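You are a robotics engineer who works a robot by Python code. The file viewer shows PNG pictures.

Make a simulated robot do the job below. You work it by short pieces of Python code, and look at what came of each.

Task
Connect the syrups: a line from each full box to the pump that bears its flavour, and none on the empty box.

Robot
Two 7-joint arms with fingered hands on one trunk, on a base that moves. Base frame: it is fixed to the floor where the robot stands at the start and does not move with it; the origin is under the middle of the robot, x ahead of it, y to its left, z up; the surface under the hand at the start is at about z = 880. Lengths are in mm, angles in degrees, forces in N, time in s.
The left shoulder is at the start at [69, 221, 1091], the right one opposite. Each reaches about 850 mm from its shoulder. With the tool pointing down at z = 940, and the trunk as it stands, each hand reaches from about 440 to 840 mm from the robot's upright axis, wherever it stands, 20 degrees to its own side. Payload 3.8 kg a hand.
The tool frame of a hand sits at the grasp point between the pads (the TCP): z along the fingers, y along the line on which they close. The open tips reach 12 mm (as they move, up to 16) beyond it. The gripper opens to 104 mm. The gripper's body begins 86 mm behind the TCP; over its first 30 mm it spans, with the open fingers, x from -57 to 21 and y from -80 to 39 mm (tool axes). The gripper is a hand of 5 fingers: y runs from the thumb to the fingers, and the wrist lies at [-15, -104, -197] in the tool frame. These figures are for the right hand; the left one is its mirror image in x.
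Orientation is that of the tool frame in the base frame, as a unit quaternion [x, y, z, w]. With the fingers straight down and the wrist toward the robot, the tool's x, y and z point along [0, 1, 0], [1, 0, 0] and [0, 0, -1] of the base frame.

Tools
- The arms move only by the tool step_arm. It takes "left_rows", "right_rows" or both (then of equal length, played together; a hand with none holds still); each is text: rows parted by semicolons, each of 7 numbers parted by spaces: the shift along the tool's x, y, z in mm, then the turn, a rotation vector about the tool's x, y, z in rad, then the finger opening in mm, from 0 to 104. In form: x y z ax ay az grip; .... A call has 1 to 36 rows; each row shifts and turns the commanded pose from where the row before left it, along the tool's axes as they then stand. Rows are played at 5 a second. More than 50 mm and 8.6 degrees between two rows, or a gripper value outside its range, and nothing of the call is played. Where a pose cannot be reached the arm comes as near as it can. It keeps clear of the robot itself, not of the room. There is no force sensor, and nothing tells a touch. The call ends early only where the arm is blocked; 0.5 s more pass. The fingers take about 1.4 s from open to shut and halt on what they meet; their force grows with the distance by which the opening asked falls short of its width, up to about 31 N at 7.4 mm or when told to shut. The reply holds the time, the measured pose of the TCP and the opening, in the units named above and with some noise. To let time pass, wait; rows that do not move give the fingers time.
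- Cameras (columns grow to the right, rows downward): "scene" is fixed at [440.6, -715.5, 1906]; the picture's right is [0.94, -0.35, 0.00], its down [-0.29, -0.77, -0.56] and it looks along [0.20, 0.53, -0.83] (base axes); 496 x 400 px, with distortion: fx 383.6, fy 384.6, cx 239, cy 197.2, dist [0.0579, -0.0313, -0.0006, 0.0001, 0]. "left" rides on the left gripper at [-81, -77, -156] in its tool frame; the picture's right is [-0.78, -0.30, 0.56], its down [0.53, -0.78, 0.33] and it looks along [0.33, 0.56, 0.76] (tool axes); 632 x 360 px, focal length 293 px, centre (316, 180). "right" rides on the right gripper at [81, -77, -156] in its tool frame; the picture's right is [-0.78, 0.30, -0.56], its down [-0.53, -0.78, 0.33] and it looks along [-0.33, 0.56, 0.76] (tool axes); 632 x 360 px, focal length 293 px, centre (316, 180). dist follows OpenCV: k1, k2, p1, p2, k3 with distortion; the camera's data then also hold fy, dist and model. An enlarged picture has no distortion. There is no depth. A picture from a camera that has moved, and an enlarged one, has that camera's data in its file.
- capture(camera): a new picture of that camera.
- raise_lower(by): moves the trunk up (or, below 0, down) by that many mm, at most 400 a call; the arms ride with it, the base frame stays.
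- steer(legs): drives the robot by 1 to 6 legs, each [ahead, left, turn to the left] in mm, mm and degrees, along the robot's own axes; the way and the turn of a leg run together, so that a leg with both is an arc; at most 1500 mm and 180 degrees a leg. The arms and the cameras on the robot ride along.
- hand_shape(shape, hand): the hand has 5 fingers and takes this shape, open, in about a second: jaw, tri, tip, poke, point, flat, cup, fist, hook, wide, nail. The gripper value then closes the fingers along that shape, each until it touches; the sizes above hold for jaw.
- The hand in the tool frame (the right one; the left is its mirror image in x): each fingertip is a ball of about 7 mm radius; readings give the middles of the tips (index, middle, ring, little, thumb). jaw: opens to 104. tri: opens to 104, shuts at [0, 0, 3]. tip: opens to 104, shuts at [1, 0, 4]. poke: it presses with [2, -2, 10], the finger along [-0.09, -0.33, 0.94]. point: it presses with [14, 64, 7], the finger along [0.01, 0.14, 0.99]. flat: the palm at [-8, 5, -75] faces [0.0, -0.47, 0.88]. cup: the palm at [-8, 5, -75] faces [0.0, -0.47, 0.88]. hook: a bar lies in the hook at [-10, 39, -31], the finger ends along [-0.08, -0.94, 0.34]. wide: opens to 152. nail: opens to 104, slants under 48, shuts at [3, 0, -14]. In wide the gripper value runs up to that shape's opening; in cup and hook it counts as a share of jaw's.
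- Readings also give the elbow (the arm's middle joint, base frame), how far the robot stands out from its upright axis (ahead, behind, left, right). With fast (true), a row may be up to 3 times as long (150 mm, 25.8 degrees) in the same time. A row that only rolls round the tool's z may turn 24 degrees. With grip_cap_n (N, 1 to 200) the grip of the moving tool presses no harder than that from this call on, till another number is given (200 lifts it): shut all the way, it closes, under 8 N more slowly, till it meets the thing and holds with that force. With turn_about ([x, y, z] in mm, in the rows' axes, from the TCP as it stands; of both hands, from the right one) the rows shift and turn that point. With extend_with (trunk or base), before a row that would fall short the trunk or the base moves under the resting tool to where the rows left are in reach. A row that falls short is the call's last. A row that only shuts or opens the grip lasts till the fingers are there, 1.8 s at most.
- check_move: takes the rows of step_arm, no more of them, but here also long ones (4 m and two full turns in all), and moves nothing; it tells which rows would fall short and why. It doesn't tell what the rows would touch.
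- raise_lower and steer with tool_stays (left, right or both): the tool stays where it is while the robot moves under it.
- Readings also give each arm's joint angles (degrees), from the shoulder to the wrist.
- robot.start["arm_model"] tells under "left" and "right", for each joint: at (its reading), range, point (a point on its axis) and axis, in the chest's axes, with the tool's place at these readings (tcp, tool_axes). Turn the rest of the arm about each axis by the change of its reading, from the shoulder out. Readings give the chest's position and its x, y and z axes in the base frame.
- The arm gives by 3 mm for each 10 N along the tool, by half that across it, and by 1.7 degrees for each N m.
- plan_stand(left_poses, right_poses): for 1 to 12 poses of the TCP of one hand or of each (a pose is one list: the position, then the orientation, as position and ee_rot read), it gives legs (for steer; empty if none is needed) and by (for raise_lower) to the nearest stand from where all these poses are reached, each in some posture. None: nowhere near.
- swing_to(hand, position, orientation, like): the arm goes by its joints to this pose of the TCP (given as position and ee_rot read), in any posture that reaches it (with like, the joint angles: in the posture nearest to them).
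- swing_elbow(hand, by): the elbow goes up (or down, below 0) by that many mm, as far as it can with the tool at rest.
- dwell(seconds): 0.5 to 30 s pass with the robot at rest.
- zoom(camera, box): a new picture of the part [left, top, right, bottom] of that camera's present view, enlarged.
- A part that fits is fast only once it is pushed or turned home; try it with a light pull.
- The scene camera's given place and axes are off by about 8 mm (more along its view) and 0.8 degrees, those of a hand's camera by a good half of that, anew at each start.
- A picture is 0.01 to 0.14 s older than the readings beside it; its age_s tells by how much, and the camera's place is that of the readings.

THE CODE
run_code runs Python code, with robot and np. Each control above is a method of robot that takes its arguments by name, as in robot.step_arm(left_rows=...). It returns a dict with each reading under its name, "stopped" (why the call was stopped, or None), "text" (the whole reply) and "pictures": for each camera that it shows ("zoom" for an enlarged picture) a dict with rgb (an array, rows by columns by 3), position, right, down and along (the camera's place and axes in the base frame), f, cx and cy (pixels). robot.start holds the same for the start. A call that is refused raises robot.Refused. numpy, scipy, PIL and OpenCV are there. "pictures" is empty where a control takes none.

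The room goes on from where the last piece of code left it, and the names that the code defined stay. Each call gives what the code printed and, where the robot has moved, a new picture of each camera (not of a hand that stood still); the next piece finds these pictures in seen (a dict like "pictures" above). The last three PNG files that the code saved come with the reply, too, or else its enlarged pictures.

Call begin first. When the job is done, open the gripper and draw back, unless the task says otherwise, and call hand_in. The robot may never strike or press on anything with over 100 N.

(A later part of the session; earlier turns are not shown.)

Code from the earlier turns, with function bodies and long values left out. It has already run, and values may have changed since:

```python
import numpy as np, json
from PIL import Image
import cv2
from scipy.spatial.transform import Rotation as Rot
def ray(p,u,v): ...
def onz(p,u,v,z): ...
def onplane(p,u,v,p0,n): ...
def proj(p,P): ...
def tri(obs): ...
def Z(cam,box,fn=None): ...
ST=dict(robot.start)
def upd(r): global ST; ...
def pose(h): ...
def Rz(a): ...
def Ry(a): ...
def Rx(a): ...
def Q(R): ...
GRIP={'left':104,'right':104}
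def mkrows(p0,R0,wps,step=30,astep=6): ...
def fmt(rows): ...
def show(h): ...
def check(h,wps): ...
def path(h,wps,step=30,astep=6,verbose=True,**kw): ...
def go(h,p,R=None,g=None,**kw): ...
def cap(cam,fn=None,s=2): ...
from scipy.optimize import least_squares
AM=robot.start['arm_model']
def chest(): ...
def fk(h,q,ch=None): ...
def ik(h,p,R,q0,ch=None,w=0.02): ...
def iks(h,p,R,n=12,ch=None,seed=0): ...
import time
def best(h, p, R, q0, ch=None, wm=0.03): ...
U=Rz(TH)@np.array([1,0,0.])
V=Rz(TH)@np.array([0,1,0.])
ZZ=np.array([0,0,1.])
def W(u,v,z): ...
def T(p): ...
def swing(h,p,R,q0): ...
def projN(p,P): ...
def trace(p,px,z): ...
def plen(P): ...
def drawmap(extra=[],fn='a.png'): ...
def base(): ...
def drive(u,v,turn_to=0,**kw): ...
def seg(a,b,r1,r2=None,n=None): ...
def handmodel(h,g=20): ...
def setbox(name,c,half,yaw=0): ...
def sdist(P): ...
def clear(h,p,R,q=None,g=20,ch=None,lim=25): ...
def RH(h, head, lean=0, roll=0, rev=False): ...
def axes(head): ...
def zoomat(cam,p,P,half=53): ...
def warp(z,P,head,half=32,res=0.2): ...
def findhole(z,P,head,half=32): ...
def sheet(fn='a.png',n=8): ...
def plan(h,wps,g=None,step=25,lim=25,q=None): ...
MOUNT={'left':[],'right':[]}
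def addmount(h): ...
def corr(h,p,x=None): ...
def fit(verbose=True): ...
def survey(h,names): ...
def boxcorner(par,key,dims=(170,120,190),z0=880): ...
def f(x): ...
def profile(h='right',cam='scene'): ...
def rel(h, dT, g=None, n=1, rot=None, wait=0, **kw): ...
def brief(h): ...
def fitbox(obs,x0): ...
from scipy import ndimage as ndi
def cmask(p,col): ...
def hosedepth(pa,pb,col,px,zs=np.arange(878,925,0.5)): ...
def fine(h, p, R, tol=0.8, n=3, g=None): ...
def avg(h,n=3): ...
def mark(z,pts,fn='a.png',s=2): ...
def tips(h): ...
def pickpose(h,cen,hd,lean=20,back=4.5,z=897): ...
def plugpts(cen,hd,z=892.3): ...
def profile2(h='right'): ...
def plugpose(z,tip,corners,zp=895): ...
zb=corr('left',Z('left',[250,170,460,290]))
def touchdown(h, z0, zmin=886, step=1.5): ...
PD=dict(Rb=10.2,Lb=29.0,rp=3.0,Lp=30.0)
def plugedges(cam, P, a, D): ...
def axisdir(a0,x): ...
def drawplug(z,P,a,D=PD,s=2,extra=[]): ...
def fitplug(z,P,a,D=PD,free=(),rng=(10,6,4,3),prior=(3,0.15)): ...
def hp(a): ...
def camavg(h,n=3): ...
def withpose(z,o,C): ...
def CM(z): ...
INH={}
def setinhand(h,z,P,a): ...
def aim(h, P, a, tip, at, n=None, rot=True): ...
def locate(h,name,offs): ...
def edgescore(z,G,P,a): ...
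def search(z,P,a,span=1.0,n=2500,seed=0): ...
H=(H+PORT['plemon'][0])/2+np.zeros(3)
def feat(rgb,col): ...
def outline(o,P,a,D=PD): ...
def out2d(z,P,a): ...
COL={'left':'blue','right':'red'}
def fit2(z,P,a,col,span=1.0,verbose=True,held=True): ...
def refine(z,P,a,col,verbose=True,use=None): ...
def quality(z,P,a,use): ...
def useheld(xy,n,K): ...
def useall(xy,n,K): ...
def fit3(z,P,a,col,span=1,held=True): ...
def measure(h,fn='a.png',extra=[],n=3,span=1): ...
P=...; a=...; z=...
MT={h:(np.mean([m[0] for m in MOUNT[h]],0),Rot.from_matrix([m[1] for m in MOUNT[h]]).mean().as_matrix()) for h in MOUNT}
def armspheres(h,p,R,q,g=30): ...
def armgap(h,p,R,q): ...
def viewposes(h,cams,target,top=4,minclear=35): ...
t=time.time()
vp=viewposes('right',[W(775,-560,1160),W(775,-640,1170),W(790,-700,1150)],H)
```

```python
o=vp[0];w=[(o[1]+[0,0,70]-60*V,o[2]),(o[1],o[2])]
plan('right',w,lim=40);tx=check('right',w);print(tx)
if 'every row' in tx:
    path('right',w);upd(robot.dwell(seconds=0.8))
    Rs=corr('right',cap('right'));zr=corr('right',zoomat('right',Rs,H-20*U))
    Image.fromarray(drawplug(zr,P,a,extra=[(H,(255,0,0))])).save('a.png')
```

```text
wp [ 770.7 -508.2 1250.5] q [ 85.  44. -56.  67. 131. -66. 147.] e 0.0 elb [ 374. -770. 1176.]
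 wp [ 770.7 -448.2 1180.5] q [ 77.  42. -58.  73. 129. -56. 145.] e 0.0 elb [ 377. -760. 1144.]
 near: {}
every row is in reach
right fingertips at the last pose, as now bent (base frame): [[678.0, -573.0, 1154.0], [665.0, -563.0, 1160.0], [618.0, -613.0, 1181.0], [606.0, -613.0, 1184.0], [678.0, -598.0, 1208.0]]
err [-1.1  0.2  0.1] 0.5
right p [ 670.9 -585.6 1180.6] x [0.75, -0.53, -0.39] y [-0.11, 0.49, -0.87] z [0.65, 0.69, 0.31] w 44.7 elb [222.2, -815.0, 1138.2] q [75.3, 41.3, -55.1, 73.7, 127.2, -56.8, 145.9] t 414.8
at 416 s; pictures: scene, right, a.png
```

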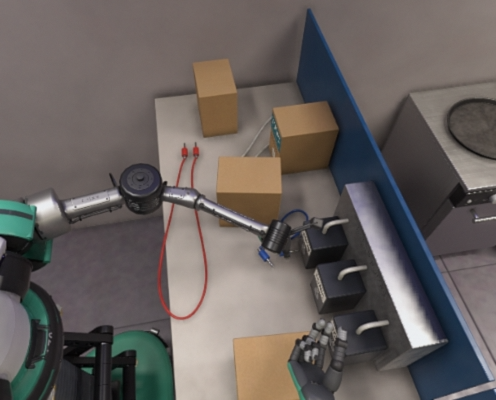

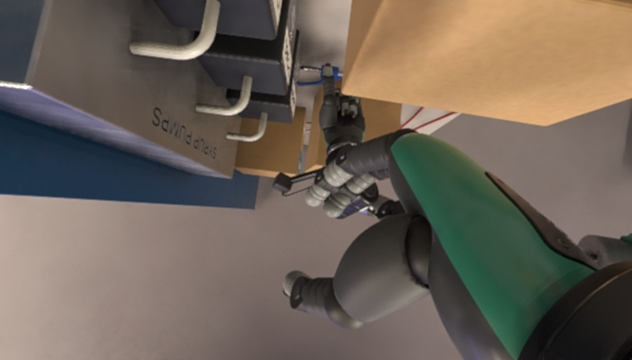

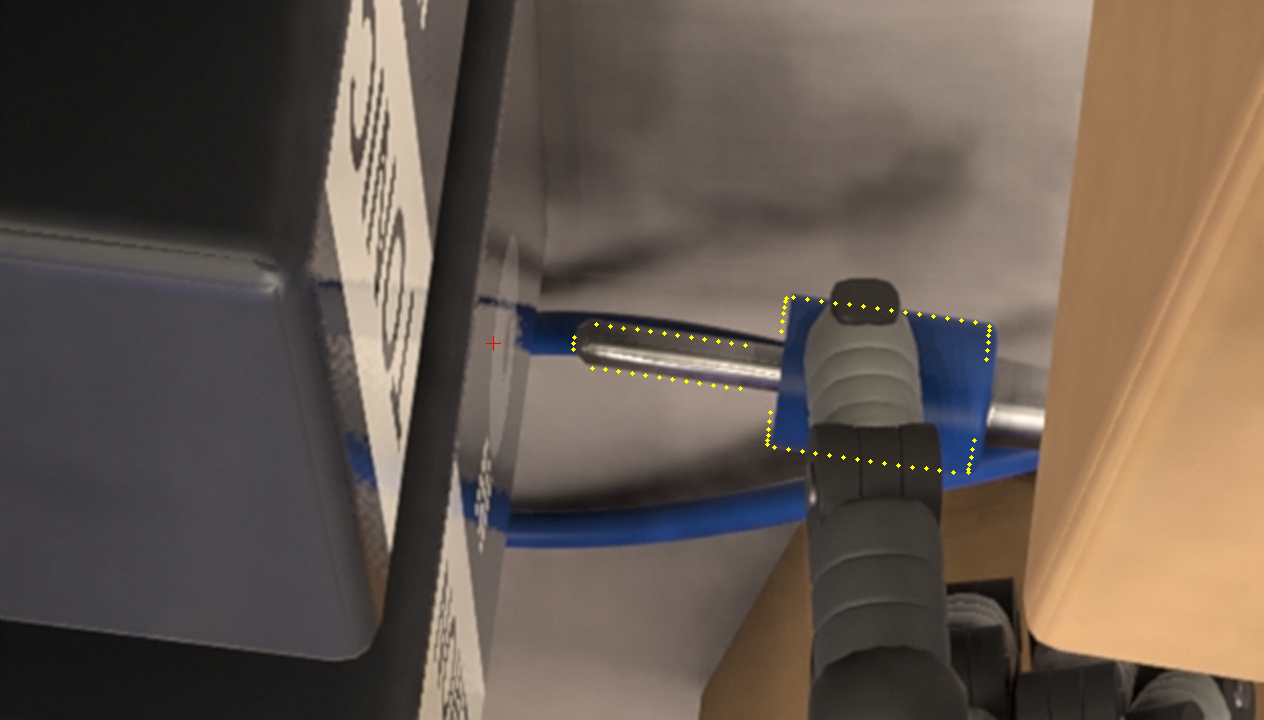

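```python
def side(h,X,half=53,flip=False):
    c=corr(h,cap(h));z=corr(h,zoomat(h,c,X,half));return z
def ownview(h):
    c=corr(h,cap(h));P=c['position']+CM(c)@INH[h][0];return corr(h,zoomat(h,c,P+5*U,70))
aim('left',P,a,H-4*U,U,rot=False)
p0,_=avg('left');print(T(p0));s1=side('right',H-20*U);o1=ownview('left')
rel('left',[5,0,0],n=3,wait=1);p1,_=avg('left');print(T(p1))
rel('left',[4,0,0],n=3,wait=1);p1,_=avg('left');print(T(p1));s2=side('right',H-20*U);o2=ownview('left')
Image.fromarray(np.vstack([np.hstack([s1['rgb'][::-1,::-1],o1['rgb']]),np.hstack([s2['rgb'][::-1,::-1],o2['rgb']])])).save('a.png')
```

```text
move [ 7.2 -1.8  2.5] rot [0. 0. 0.]
[ 779.8 -164.   927.9]
[ 785.6 -164.   927.4]
[ 792.2 -165.   928.2]
at 423 s; pictures: scene, left, a.png
```

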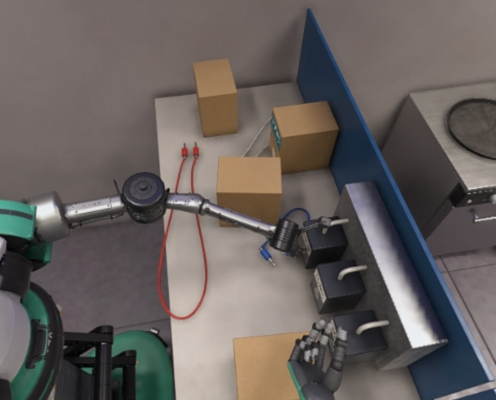

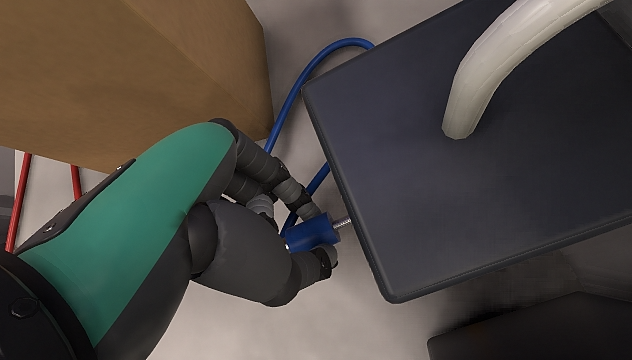

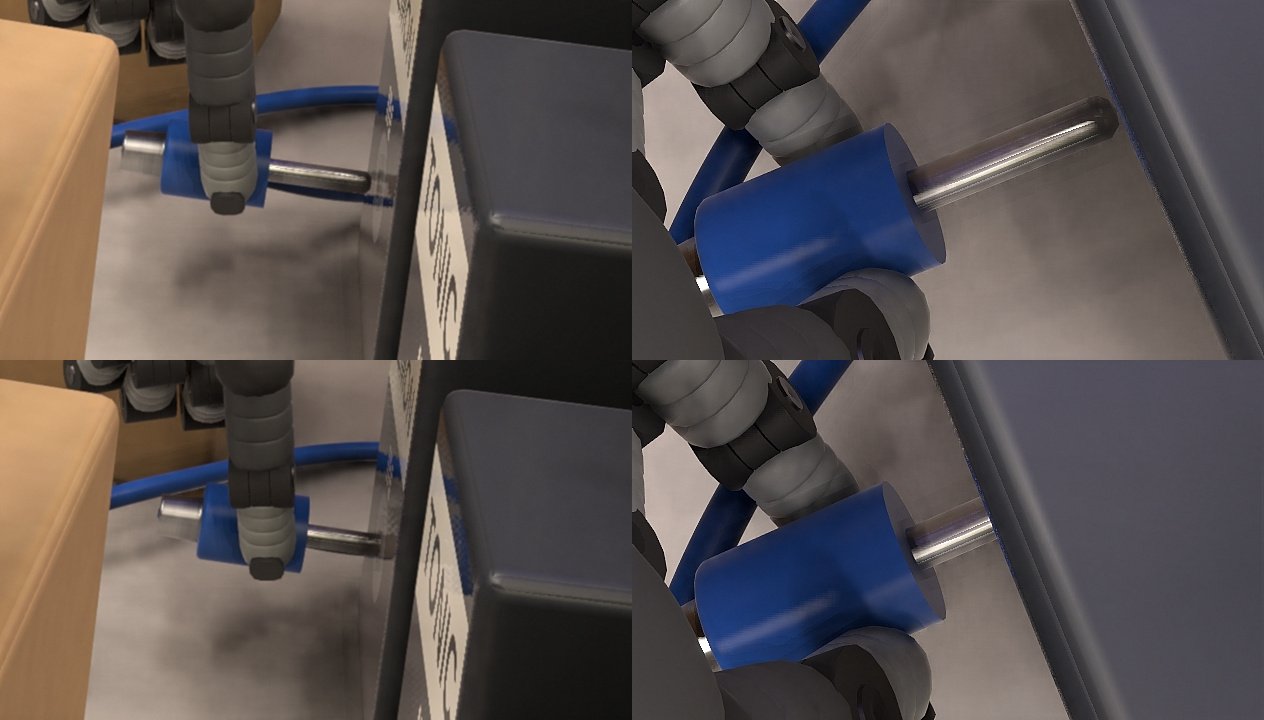

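```python
ims=[]
for k in range(4):
    rel('left',[5,0,0],n=3,wait=1);p1,_=avg('left',2);print(T(p1),ST['left_width']);ims.append(side('right',H-20*U)['rgb'][::-1,::-1])
Image.fromarray(np.vstack([np.hstack(ims[:2]),np.hstack(ims[2:])])).save('a.png')
```

```text
[ 793.9 -163.9  928.3] 13.7
[ 799.9 -164.3  928.6] 13.4
[ 802.2 -164.2  926. ] 13.4
[ 808.8 -164.   927.5] 13.3
at 431 s; pictures: scene, left, a.png
```

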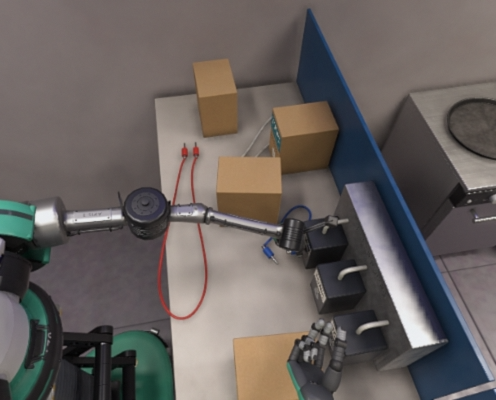

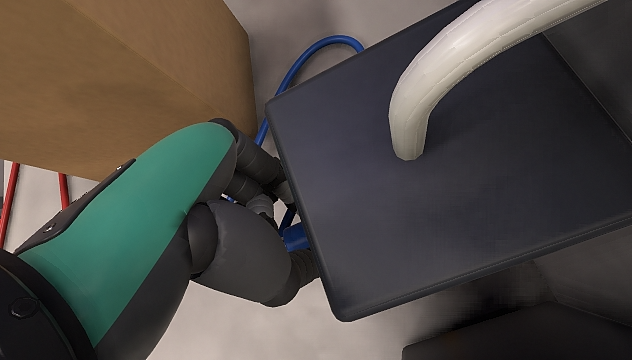

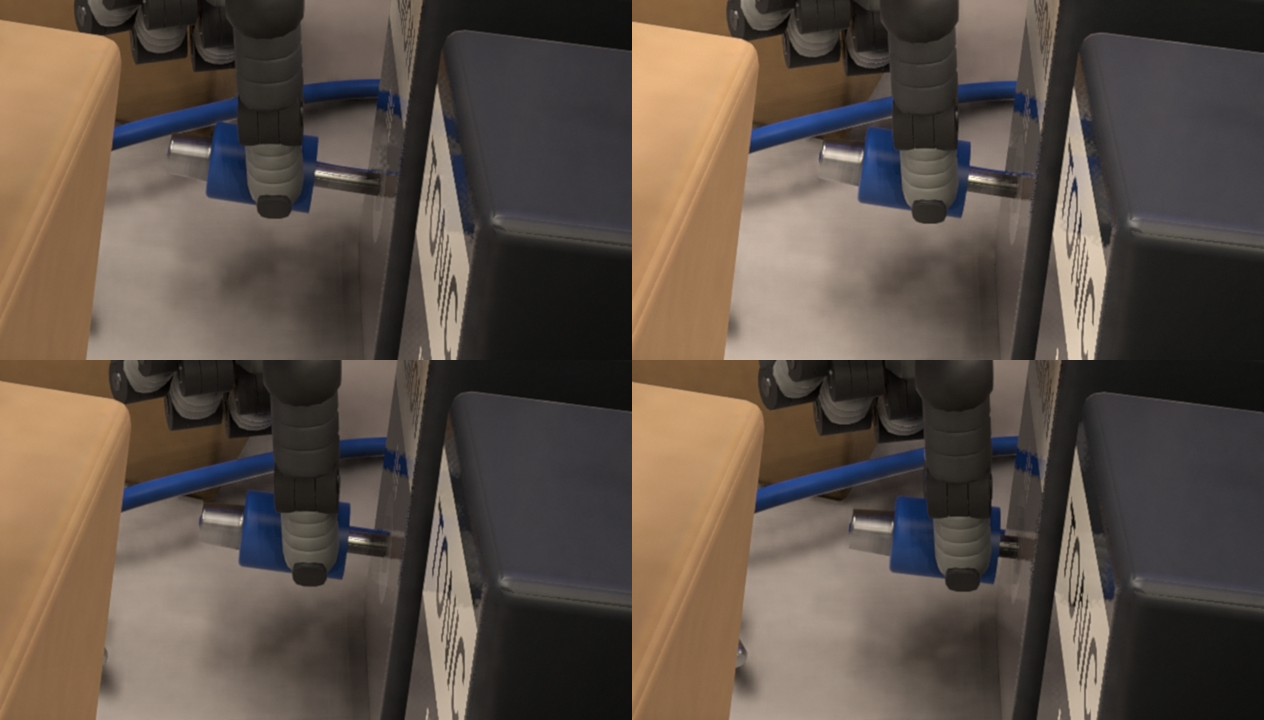

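```python
ims=[];cmd=808.8
for d in(4,2,2,2):
    rel('left',[d,0,0],n=2,wait=1);cmd+=d;p1,_=avg('left',3);print(cmd,T(p1),ST['left_width']);ims.append(side('right',H-20*U)['rgb'][::-1,::-1])
Image.fromarray(np.vstack([np.hstack(ims[:2]),np.hstack(ims[2:])])).save('a.png')
```

```text
812.8 [ 812.7 -164.1  928.1] 13.3
814.8 [ 812.5 -163.7  926. ] 13.3
816.8 [ 814.4 -164.7  926.1] 13.3
818.8 [ 814.4 -164.8  926.1] 13.3
at 440 s; pictures: scene, left, a.png
```

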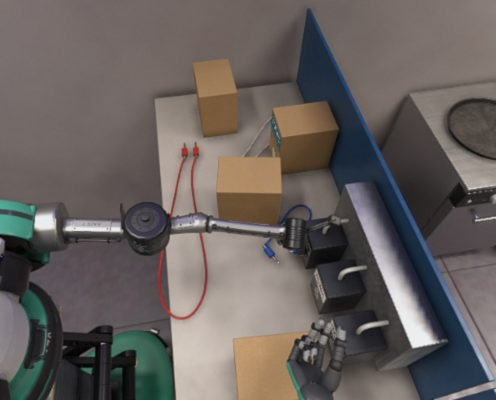

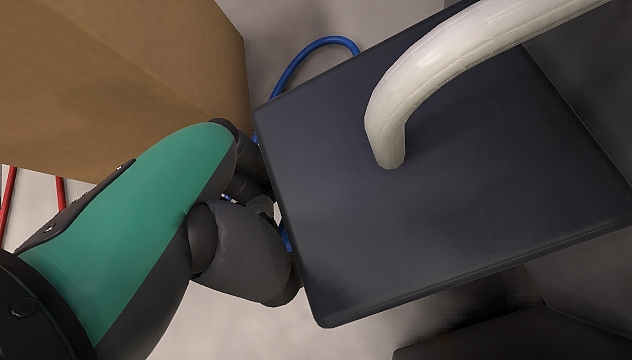

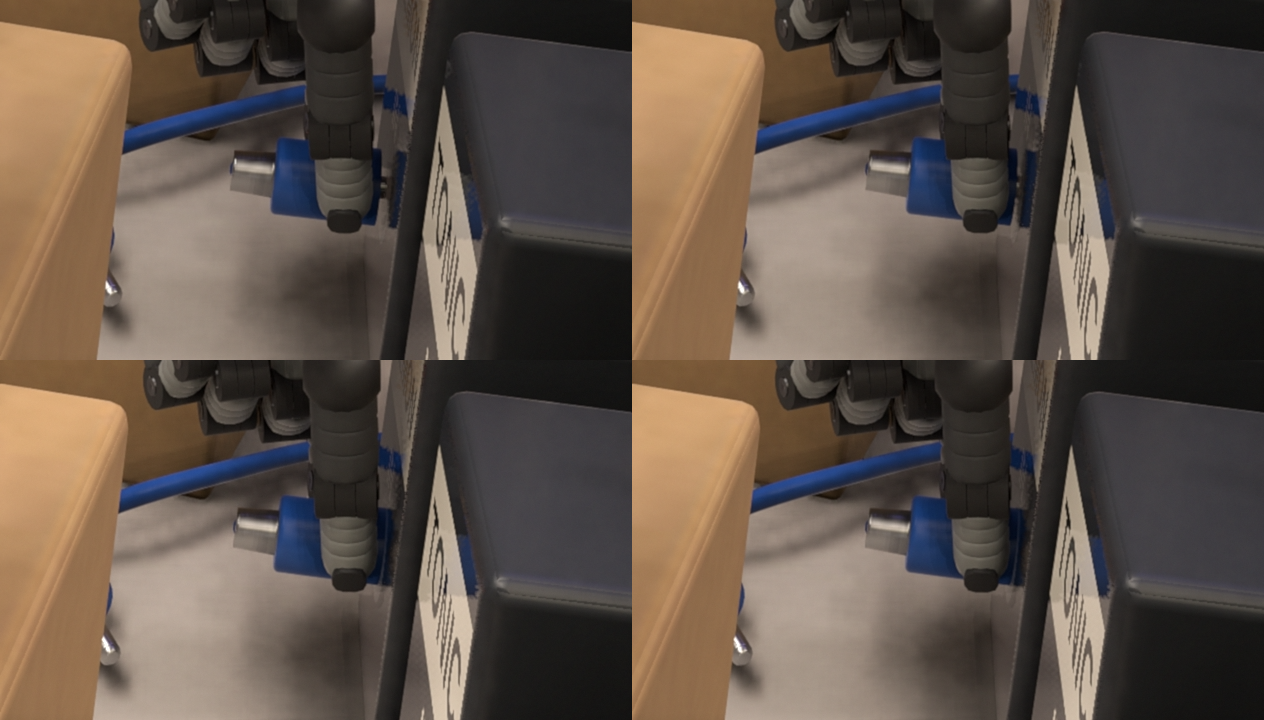

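```python
ims=[]
for d in(-4,-1.5,-1,5):
    rel('left',[d,0,0],n=2,wait=1);cmd+=d;p1,_=avg('left',3);print(cmd,T(p1),ST['left_width']);ims.append(side('right',H-20*U)['rgb'][::-1,::-1])
Image.fromarray(np.vstack([np.hstack(ims[:2]),np.hstack(ims[2:])])).save('a.png')
```

```text
814.8 [ 813.2 -164.8  927.7] 13.6
813.3 [ 811.4 -163.9  927.5] 14.2
812.3 [ 811.4 -163.9  927.6] 13.5
817.3 [ 813.6 -163.7  927.3] 14.3
at 450 s; pictures: scene, a.png
```

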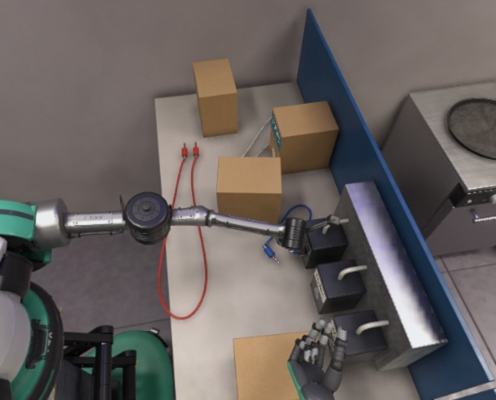

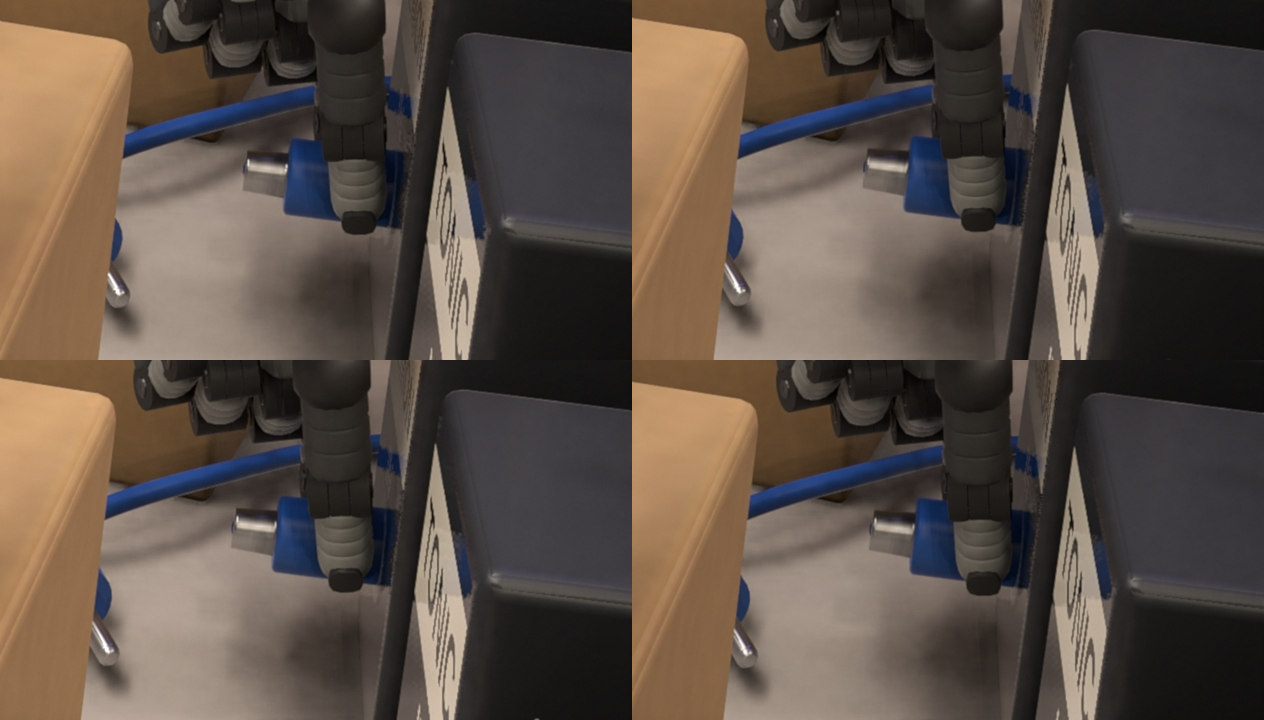

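```python
ims=[]
for d in(-6.5,-1.5,-1.5,9.5):
    rel('left',[d,0,0],n=2,wait=1);cmd+=d;p1,_=avg('left',3);print(cmd,T(p1),ST['left_width']);ims.append(side('right',H-20*U)['rgb'][::-1,::-1])
Image.fromarray(np.vstack([np.hstack(ims[:2]),np.hstack(ims[2:])])).save('a.png')
```

```text
810.8 [ 811.8 -164.6  926.6] 14.2
809.3 [ 811.6 -164.5  926.6] 13.9
807.8 [ 811.2 -163.7  927.2] 13.7
817.3 [ 813.8 -163.7  926.8] 13.6
at 459 s; pictures: scene, a.png
```

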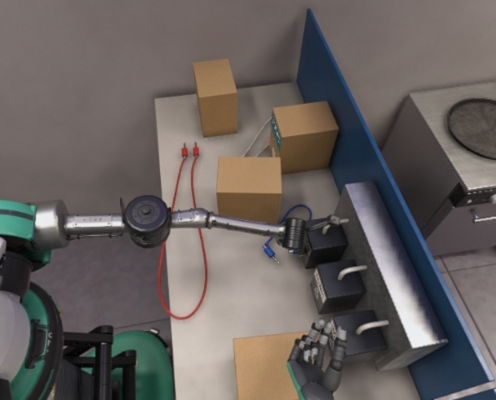

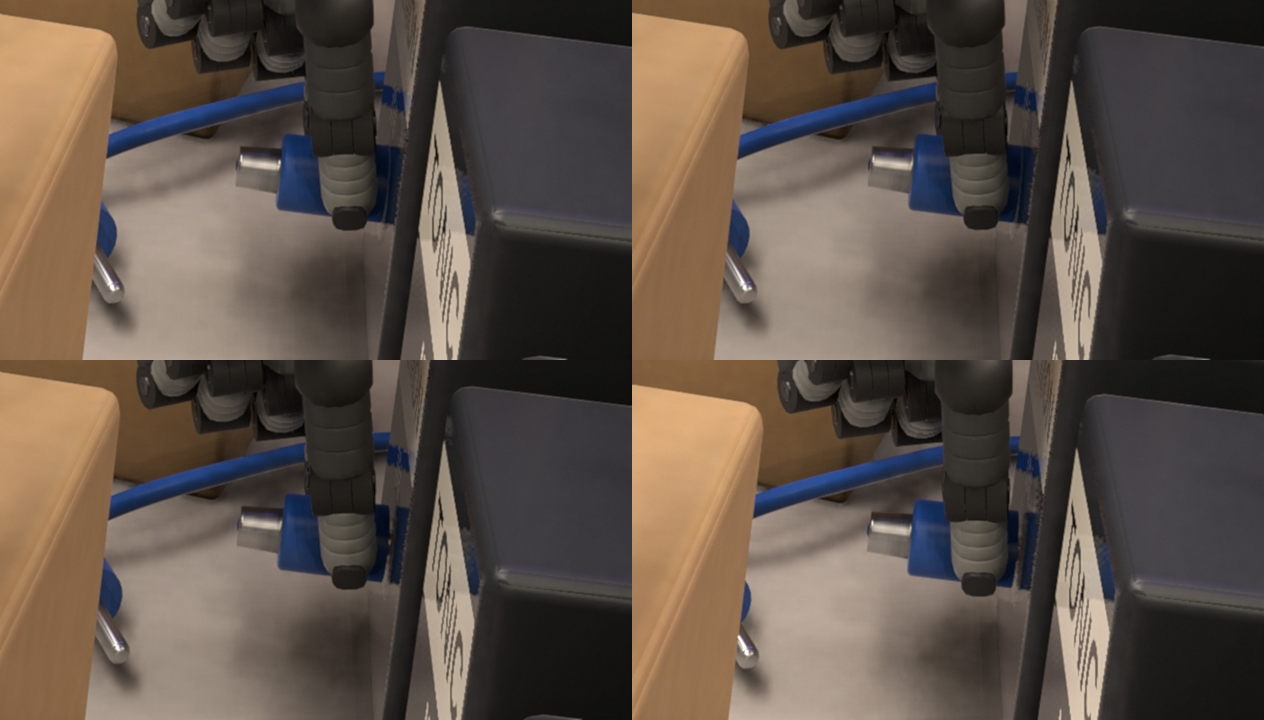

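```python
ims=[]
for d in(2,1.5):
    rel('left',[d,0,0],n=2,wait=1);cmd+=d;p1,_=avg('left',3);print(cmd,T(p1),ST['left_width']);ims.append(side('right',H-20*U)['rgb'][::-1,::-1])
Image.fromarray(np.hstack([cv2.resize(i[90:270,230:460],None,fx=3,fy=3,interpolation=cv2.INTER_CUBIC) for i in ims])).save('a.png')
```

```text
819.3 [ 814.1 -162.6  926.9] 13.6
820.8 [ 815.1 -164.1  927.8] 13.5
at 463 s; pictures: scene, a.png
```

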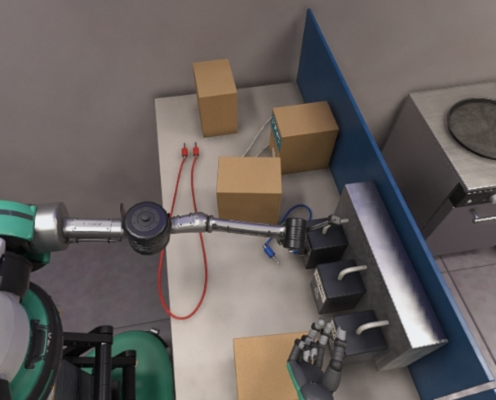

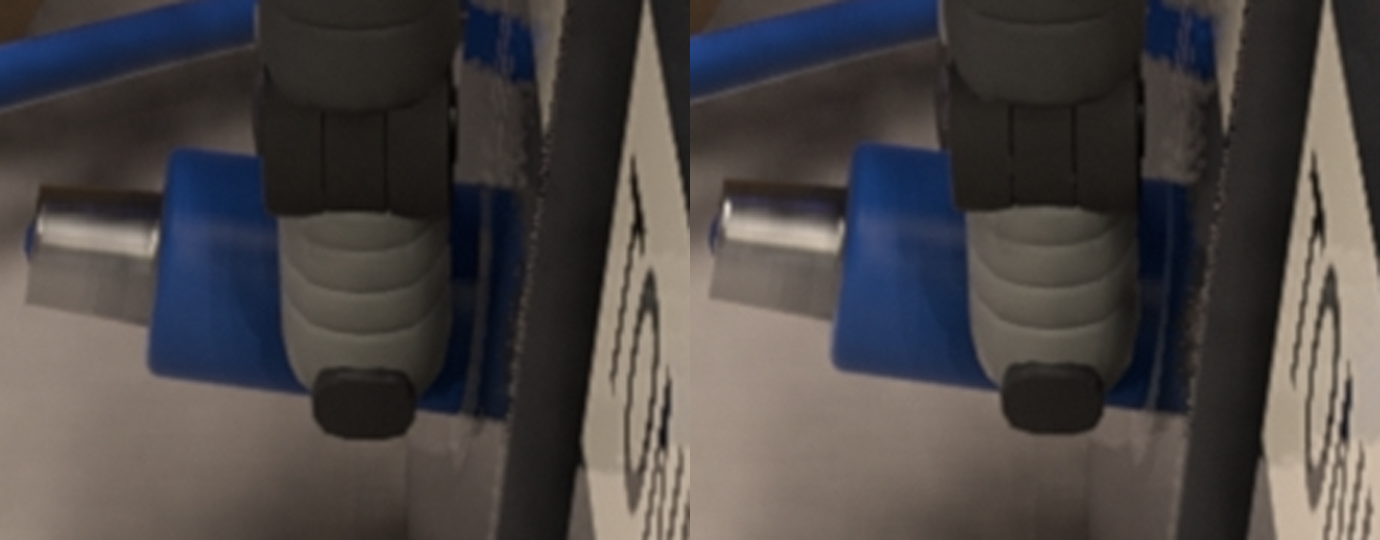

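```python
rel('left',[-5,0,0],n=2,wait=1)
upd(robot.step_arm(left_rows='0 0 0 0 0 0 34',grip_cap_n=200));GRIP['left']=34
rel('left',[-6,-4,35],n=4);rel('left',[-40,-10,60],n=4,wait=2)
s=side('right',H-20*U)
Image.fromarray(cv2.resize(s['rgb'][::-1,::-1][60:300,180:500],None,fx=4,fy=4,interpolation=cv2.INTER_CUBIC)).save('a.png')
c=corr('left',cap('left'));z=corr('left',zoomat('left',c,H-15*U));Image.fromarray(drawplug(z,H,U)).save('b.png')
```

```text
at 468 s; pictures: scene, left, a.png, b.png
```

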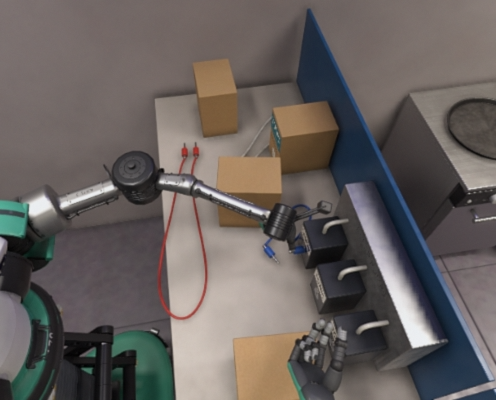

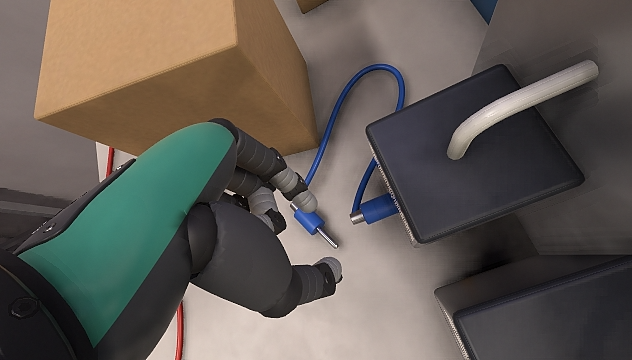

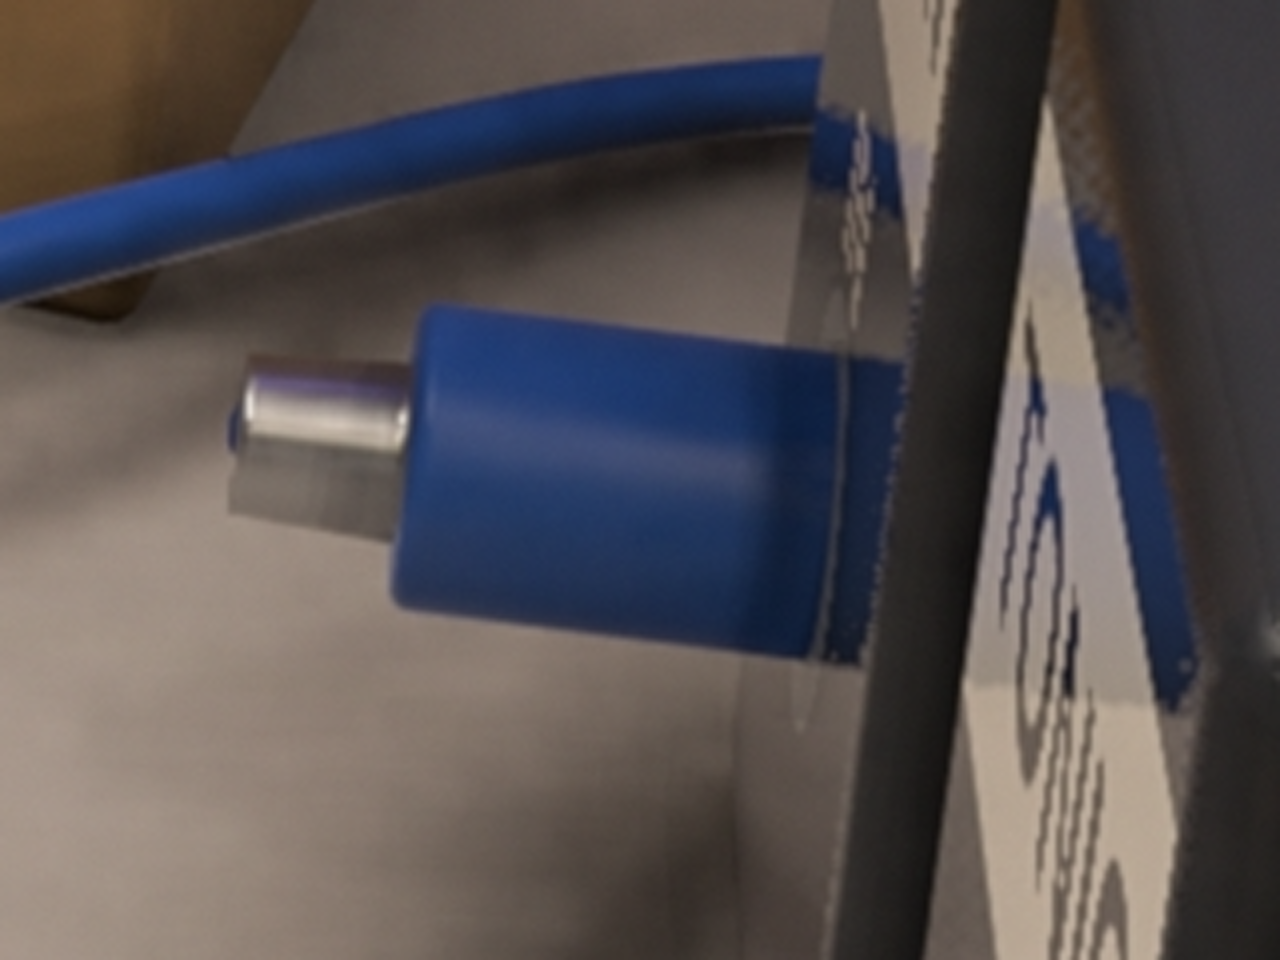

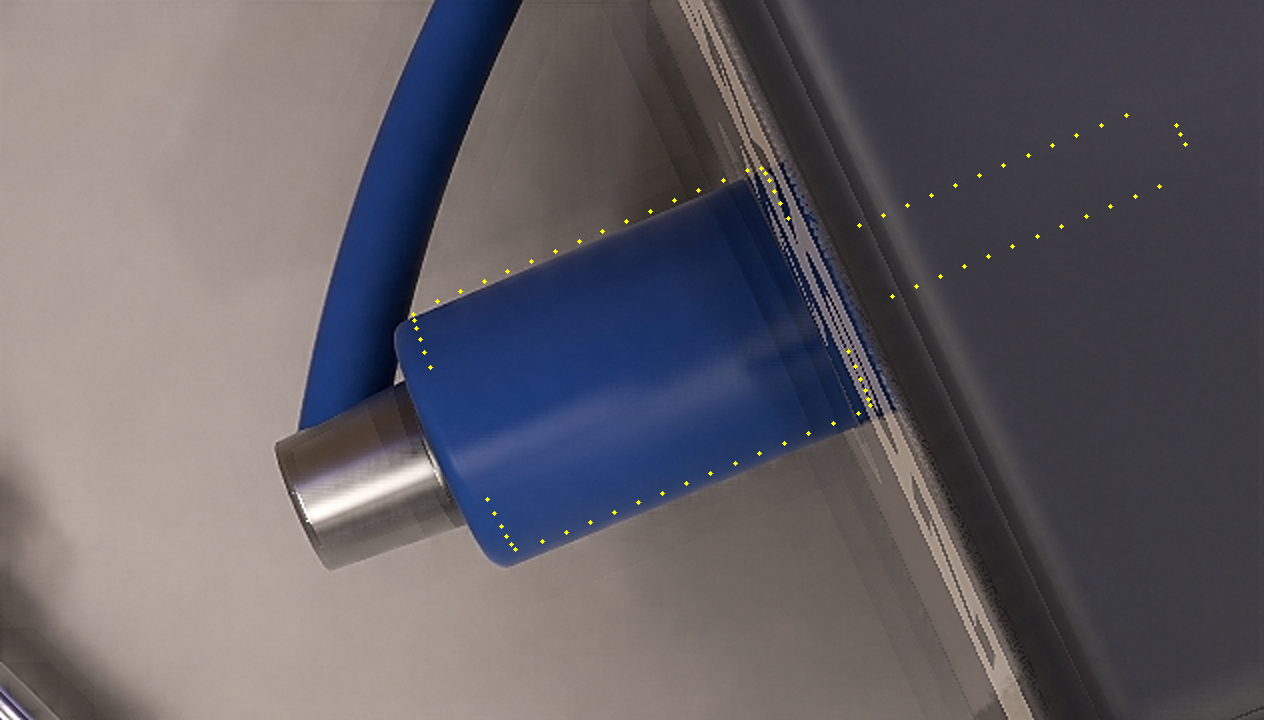

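```python
SIDE=(T(pose('right')[0]),pose('right')[1])
go('left',W(640,-100,1200),RH('left',-70,10,0),verbose=False)
w=[(W(700,-560,1280),SIDE[1]),(W(580,-620,1290),RH('right',110,10,0))]
plan('right',w,lim=40);path('right',w,verbose=False)
drive(120,-150)
for nm,c in(('w1',(694,158)),('w2',(666,186))):
    for lean,roll in[(30,0),(24,0),(15,0),(24,8)]:
        R=RH('left',-132,lean,roll);p=W(*c,893);q,e=ik('left',p,R,[80,60,-70,85,75,-60,0]);print(nm,lean,roll,q.round(),round(e,1),clear('left',p,R,q,g=28,lim=30))
for lean,roll in[(24,15),(15,15),(24,25)]:
    R=RH('left',0,lean,roll);p=W(808,197,926);q,e=ik('left',p,R,[80,60,-70,85,75,-60,100]);print('ins',lean,roll,q.round(),round(e,1),clear('left',p,R,q,g=20,lim=30))
```

```text
wp [ 700. -560. 1280.] q [ 80.  60. -50.  83. 136. -68. 151.] e 0.0 elb [ 315. -823. 1181.]
 wp [ 580. -620. 1290.] q [101.  60. -49.  95.  95. -98.  22.] e 0.0 elb [ 309. -825. 1243.]
 near: {}
base (array([ 116.3, -152.4]), -0.5999999999999996) None [571.0, 382.0, 538.0, 538.0]
w1 30 0 [ 67.  39. -51.  36. 108. -82. -47.] 0.0 {'table': (0, ('hand', [9.0, 20.0, 4.0])), 'empty': (-27, 'arm')}
w1 24 0 [ 64.  45. -54.  48. 108. -75. -44.] 0.0 {'table': (0, ('hand', [9.0, 20.0, 4.0])), 'empty': (-14, 'arm')}
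w1 15 0 [ 63.  52. -58.  62. 105. -65. -40.] 0.0 {'table': (1, ('hand', [9.0, 20.0, 4.0])), 'empty': (6, 'arm')}
w1 24 8 [ 69.  41. -58.  44. 103. -79. -39.] 0.0 {'table': (-2, ('hand', [9.0, 20.0, 4.0])), 'empty': (2, 'arm')}
w2 30 0 [ 62.  47. -52.  45. 112. -81. -46.] 0.0 {'table': (0, ('hand', [9.0, 20.0, 4.0])), 'empty': (-55, 'arm')}
w2 24 0 [ 61.  52. -54.  55. 112. -74. -44.] 0.0 {'table': (0, ('hand', [9.0, 20.0, 4.0])), 'empty': (-42, 'arm')}
w2 15 0 [ 60.  59. -59.  68. 109. -65. -42.] 0.0 {'table': (1, ('hand', [9.0, 20.0, 4.0])), 'empty': (-20, 'arm')}
w2 24 8 [ 66.  49. -59.  52. 106. -78. -39.] 0.0 {'table': (-2, ('hand', [9.0, 20.0, 4.0])), 'empty': (-24, 'arm')}
ins 24 15 [ 83.  38. -83.  57.  53. -75. 126.] 0.0 {'table': (29, ('hand', [9.0, 16.0, 4.0])), 'cola': (17, 'arm'), 'tonic': (-4, ('hand', [-9.0, 16.0, 4.0]))}
ins 15 15 [ 86.  30. -84.  43.  59. -79. 113.] 0.0 {'tonic': (-4, ('hand', [-9.0, 16.0, 4.0]))}
ins 24 25 [ 82.  40. -79.  55.  61. -72. 122.] 0.0 {'table': (27, ('hand', [9.0, 16.0, 4.0])), 'tonic': (-4, ('hand', [-9.0, 16.0, 4.0]))}
at 481 s; pictures: scene, right, left
```

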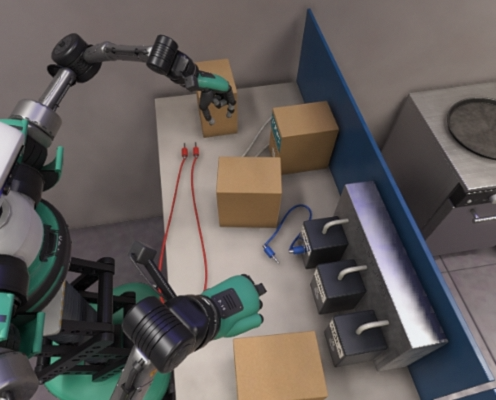

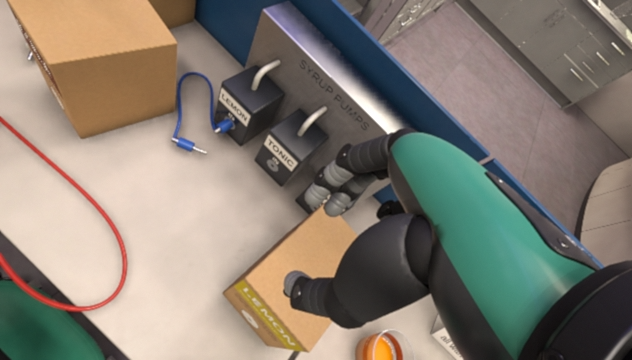

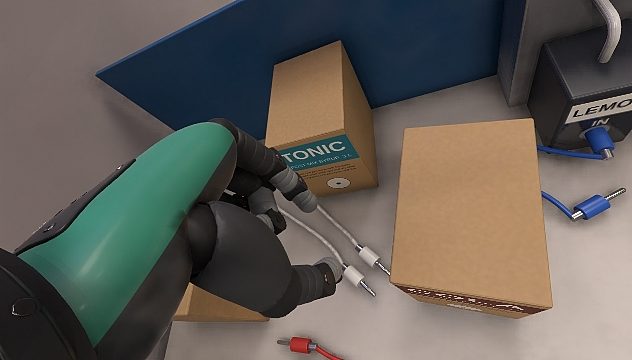

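```python
w=[(W(690,225,1090),RH('left',-100,5,0),28)]
plan('left',w,lim=30);path('left',w,verbose=False);o,C=camavg('left',2)
Lg=withpose(cap('left'),o,C);c=proj(Lg,W(675,165,892))
za=withpose(Z('left',[c[0]-75,c[1]-43,c[0]+75,c[1]+43]),o,C)
ims=[];WP=[]
for tip,fer in[((664.3,125.8),(712.4,178.4)),((635.6,153.5),(684.2,205.7))]:
    t=onz(zb if 0 else za,*proj(za,W(*tip,892)),892);a=W(*tip,892)-W(*fer,892);a/=np.linalg.norm(a)
    P,a=fit3(za,W(*tip,892)-a*29.5,a,'white',span=0,held=False);print(T(P),hp(a));WP.append((P,a))
im=drawplug(za,*WP[0]);im2=drawplug(za,*WP[1]);Image.fromarray(np.maximum(im,im2)).save('a.png')
for nm,c in(('w1',(694,158)),('w2',(666,186))):
    for hd_,lean,roll in[(-132,12,0),(-132,12,5),(-125,15,0),(-132,0,0),(-132,0,5),(-120,5,5)]:
        R=RH('left',hd_,lean,roll);p=W(*c,893);q,e=ik('left',p,R,ST['left_joint angles']);print(nm,hd_,lean,roll,q.round(),round(e,1),{k:v for k,v in clear('left',p,R,q,g=28,lim=30).items() if k!='table'})
```

```text
wp [ 690.  225. 1090.] q [104.  71. -88.  87.  93. -63.   8.] e 0.0 elb [ 275.  337. 1224.]
 near: {}
err [-2.1  3.1 -1.4] 0.4
left p [ 718.    93.6 1088.6] x [0.36, 0.93, -0.09] y [0.93, -0.36, 0.01] z [-0.03, -0.09, -1.0] w 27.2 elb [332.4, 280.7, 1224.0] q [101.7, 71.3, -85.8, 86.7, 92.1, -63.2, 7.6] t 482.6
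 q 89.1 fit n 89 in 81 med 0.23;[684.4 150.1 895.3] (-133.5, -1.8)
 q 93.1 fit n 89 in 82 med 0.24;[656.1 177.1 896.1] (-133.3, -0.1)
w1 -132 12 0 [ 74.  55. -79.  65. 116. -57. -41.] 0.0 {'empty': (14, 'arm')}
w1 -132 12 5 [ 77.  53. -81.  63. 112. -60. -37.] 0.0 {'empty': (27, 'arm')}
w1 -125 15 0 [ 74.  57. -80.  67. 116. -53. -34.] 0.0 {'empty': (11, 'arm')}
w1 -132 0 0 [ 79.  61. -87.  79. 104. -45. -33.] 0.0 {}
w1 -132 0 5 [ 81.  58. -88.  76. 101. -50. -30.] 0.0 {}
w1 -120 5 5 [ 82.  59. -90.  78.  99. -48. -15.] 0.0 {'cola': (21, ('hand', [-85.0, -84.0, -165.0]))}
w2 -132 12 0 [ 74.  62. -81.  71. 118. -56. -43.] 0.0 {'empty': (-12, 'arm')}
w2 -132 12 5 [ 77.  60. -83.  69. 114. -59. -39.] 0.0 {'empty': (0, 'arm')}
w2 -125 15 0 [ 74.  64. -82.  73. 119. -53. -36.] 0.0 {'empty': (-15, 'arm')}
w2 -132 0 0 [ 79.  68. -88.  84. 107. -44. -36.] 0.0 {'empty': (18, 'arm')}
w2 -132 0 5 [ 81.  65. -89.  82. 103. -49. -32.] 0.0 {}
w2 -120 5 5 [ 82.  66. -91.  83. 101. -47. -17.] 0.0 {'empty': (29, 'arm')}
at 484 s; pictures: scene, left, a.png
```

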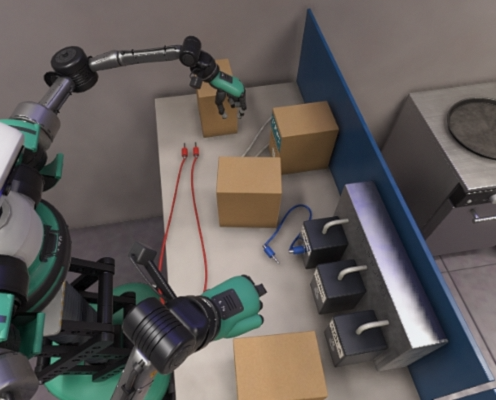

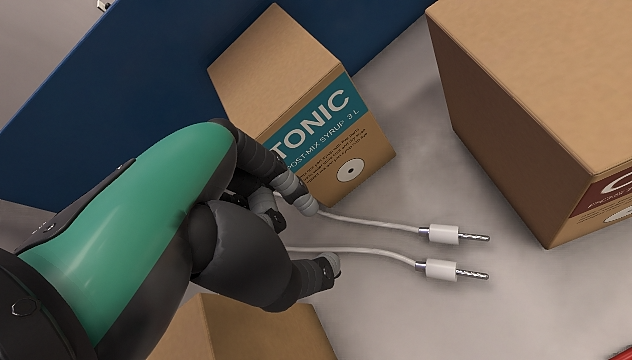

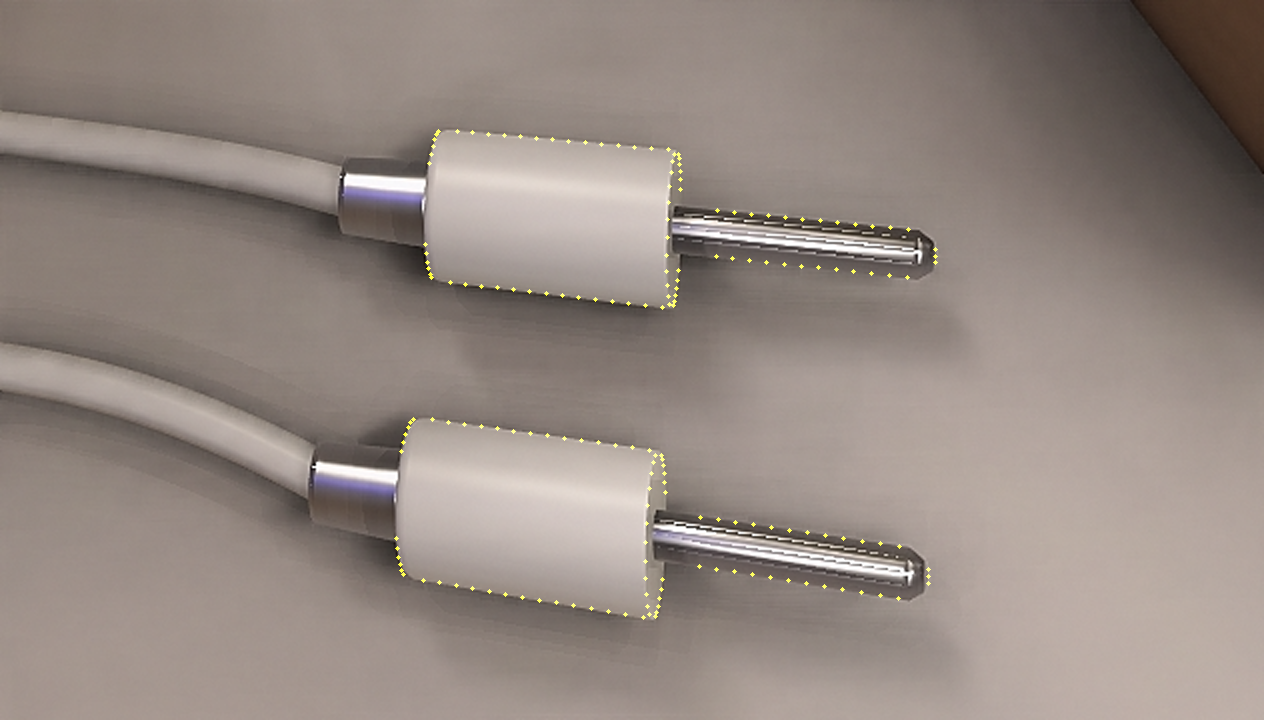

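```python
def ontable(z,P,a,zt=892.7):
    Pc=P-a*14.5;o=z['position'];Pc=o+(Pc-o)*(zt-o[2])/(Pc[2]-o[2]);return T(Pc),hp(a)[0]
def hover(h,cen,hd,lean,roll=0,back=3,g=28,via=None,side=0):
    pg,Rg=pickpose(h,cen,hd,lean=lean,back=back,z=893.5);Rg=RH(h,hd,lean,roll);pg=pg+side*Rg[:,1]*[1,1,0]
    w=(via or [])+[(pg+[0,0,130],Rg,g),(pg+[0,0,35],Rg,g)]
    plan(h,w+[(pg,Rg)],g=g,lim=25);tx=check(h,w+[(pg,Rg)])
    if 'every row' not in tx: print(tx);return None,None
    path(h,w,verbose=False);pm,Rm=fine(h,pg+[0,0,35],Rg);print(T(pm),T(pg));show(h)
    z=corr(h,Z(h,[250,170,460,290] if h=='left' else [172,170,382,290]));tp=tips(h)
    mark(z,[(tp[i]-35*ZZ,(255,255,0)) for i in(0,4)]+[(x,(255,0,0)) for x in plugpts(cen,hd,892.7)]);return pg,Rg
cen,hd=ontable(za,*WP[0]);print(cen,hd)
pg,Rg=hover('left',cen,hd,12,3,side=1.5)
```

```text
[695.2 160.4 892.7] -133.5
 wp [ 698.4  161.6 1023.5] q [ 91.  55. -82.  65. 114. -71. -33.] e 0.0 elb [ 341.  295. 1198.]
 wp [698.4 161.6 928.5] q [ 82.  54. -83.  63. 116. -62. -39.] e 0.0 elb [ 342.  290. 1165.]
 wp [698.4 161.6 893.5] q [ 78.  52. -84.  60. 117. -60. -42.] e 0.0 elb [ 346.  285. 1152.]
 near: {'table': (1, ('hand', [9.0, 20.0, 4.0]), [698.0, 162.0, 893.0]), 'empty': (17, 'arm', [698.0, 162.0, 893.0])}
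[698.2 162.7 927.6] [698.4 161.6 893.5]
left p [716.6  25.8 929. ] x [0.79, 0.58, -0.21] y [0.58, -0.81, -0.06] z [-0.2, -0.08, -0.98] w 27.3 elb [393.6, 220.8, 1173.4] q [83.4, 54.1, -85.9, 63.3, 117.0, -62.0, -39.4] t 492.8
at 493 s; pictures: scene, left, a.png
```

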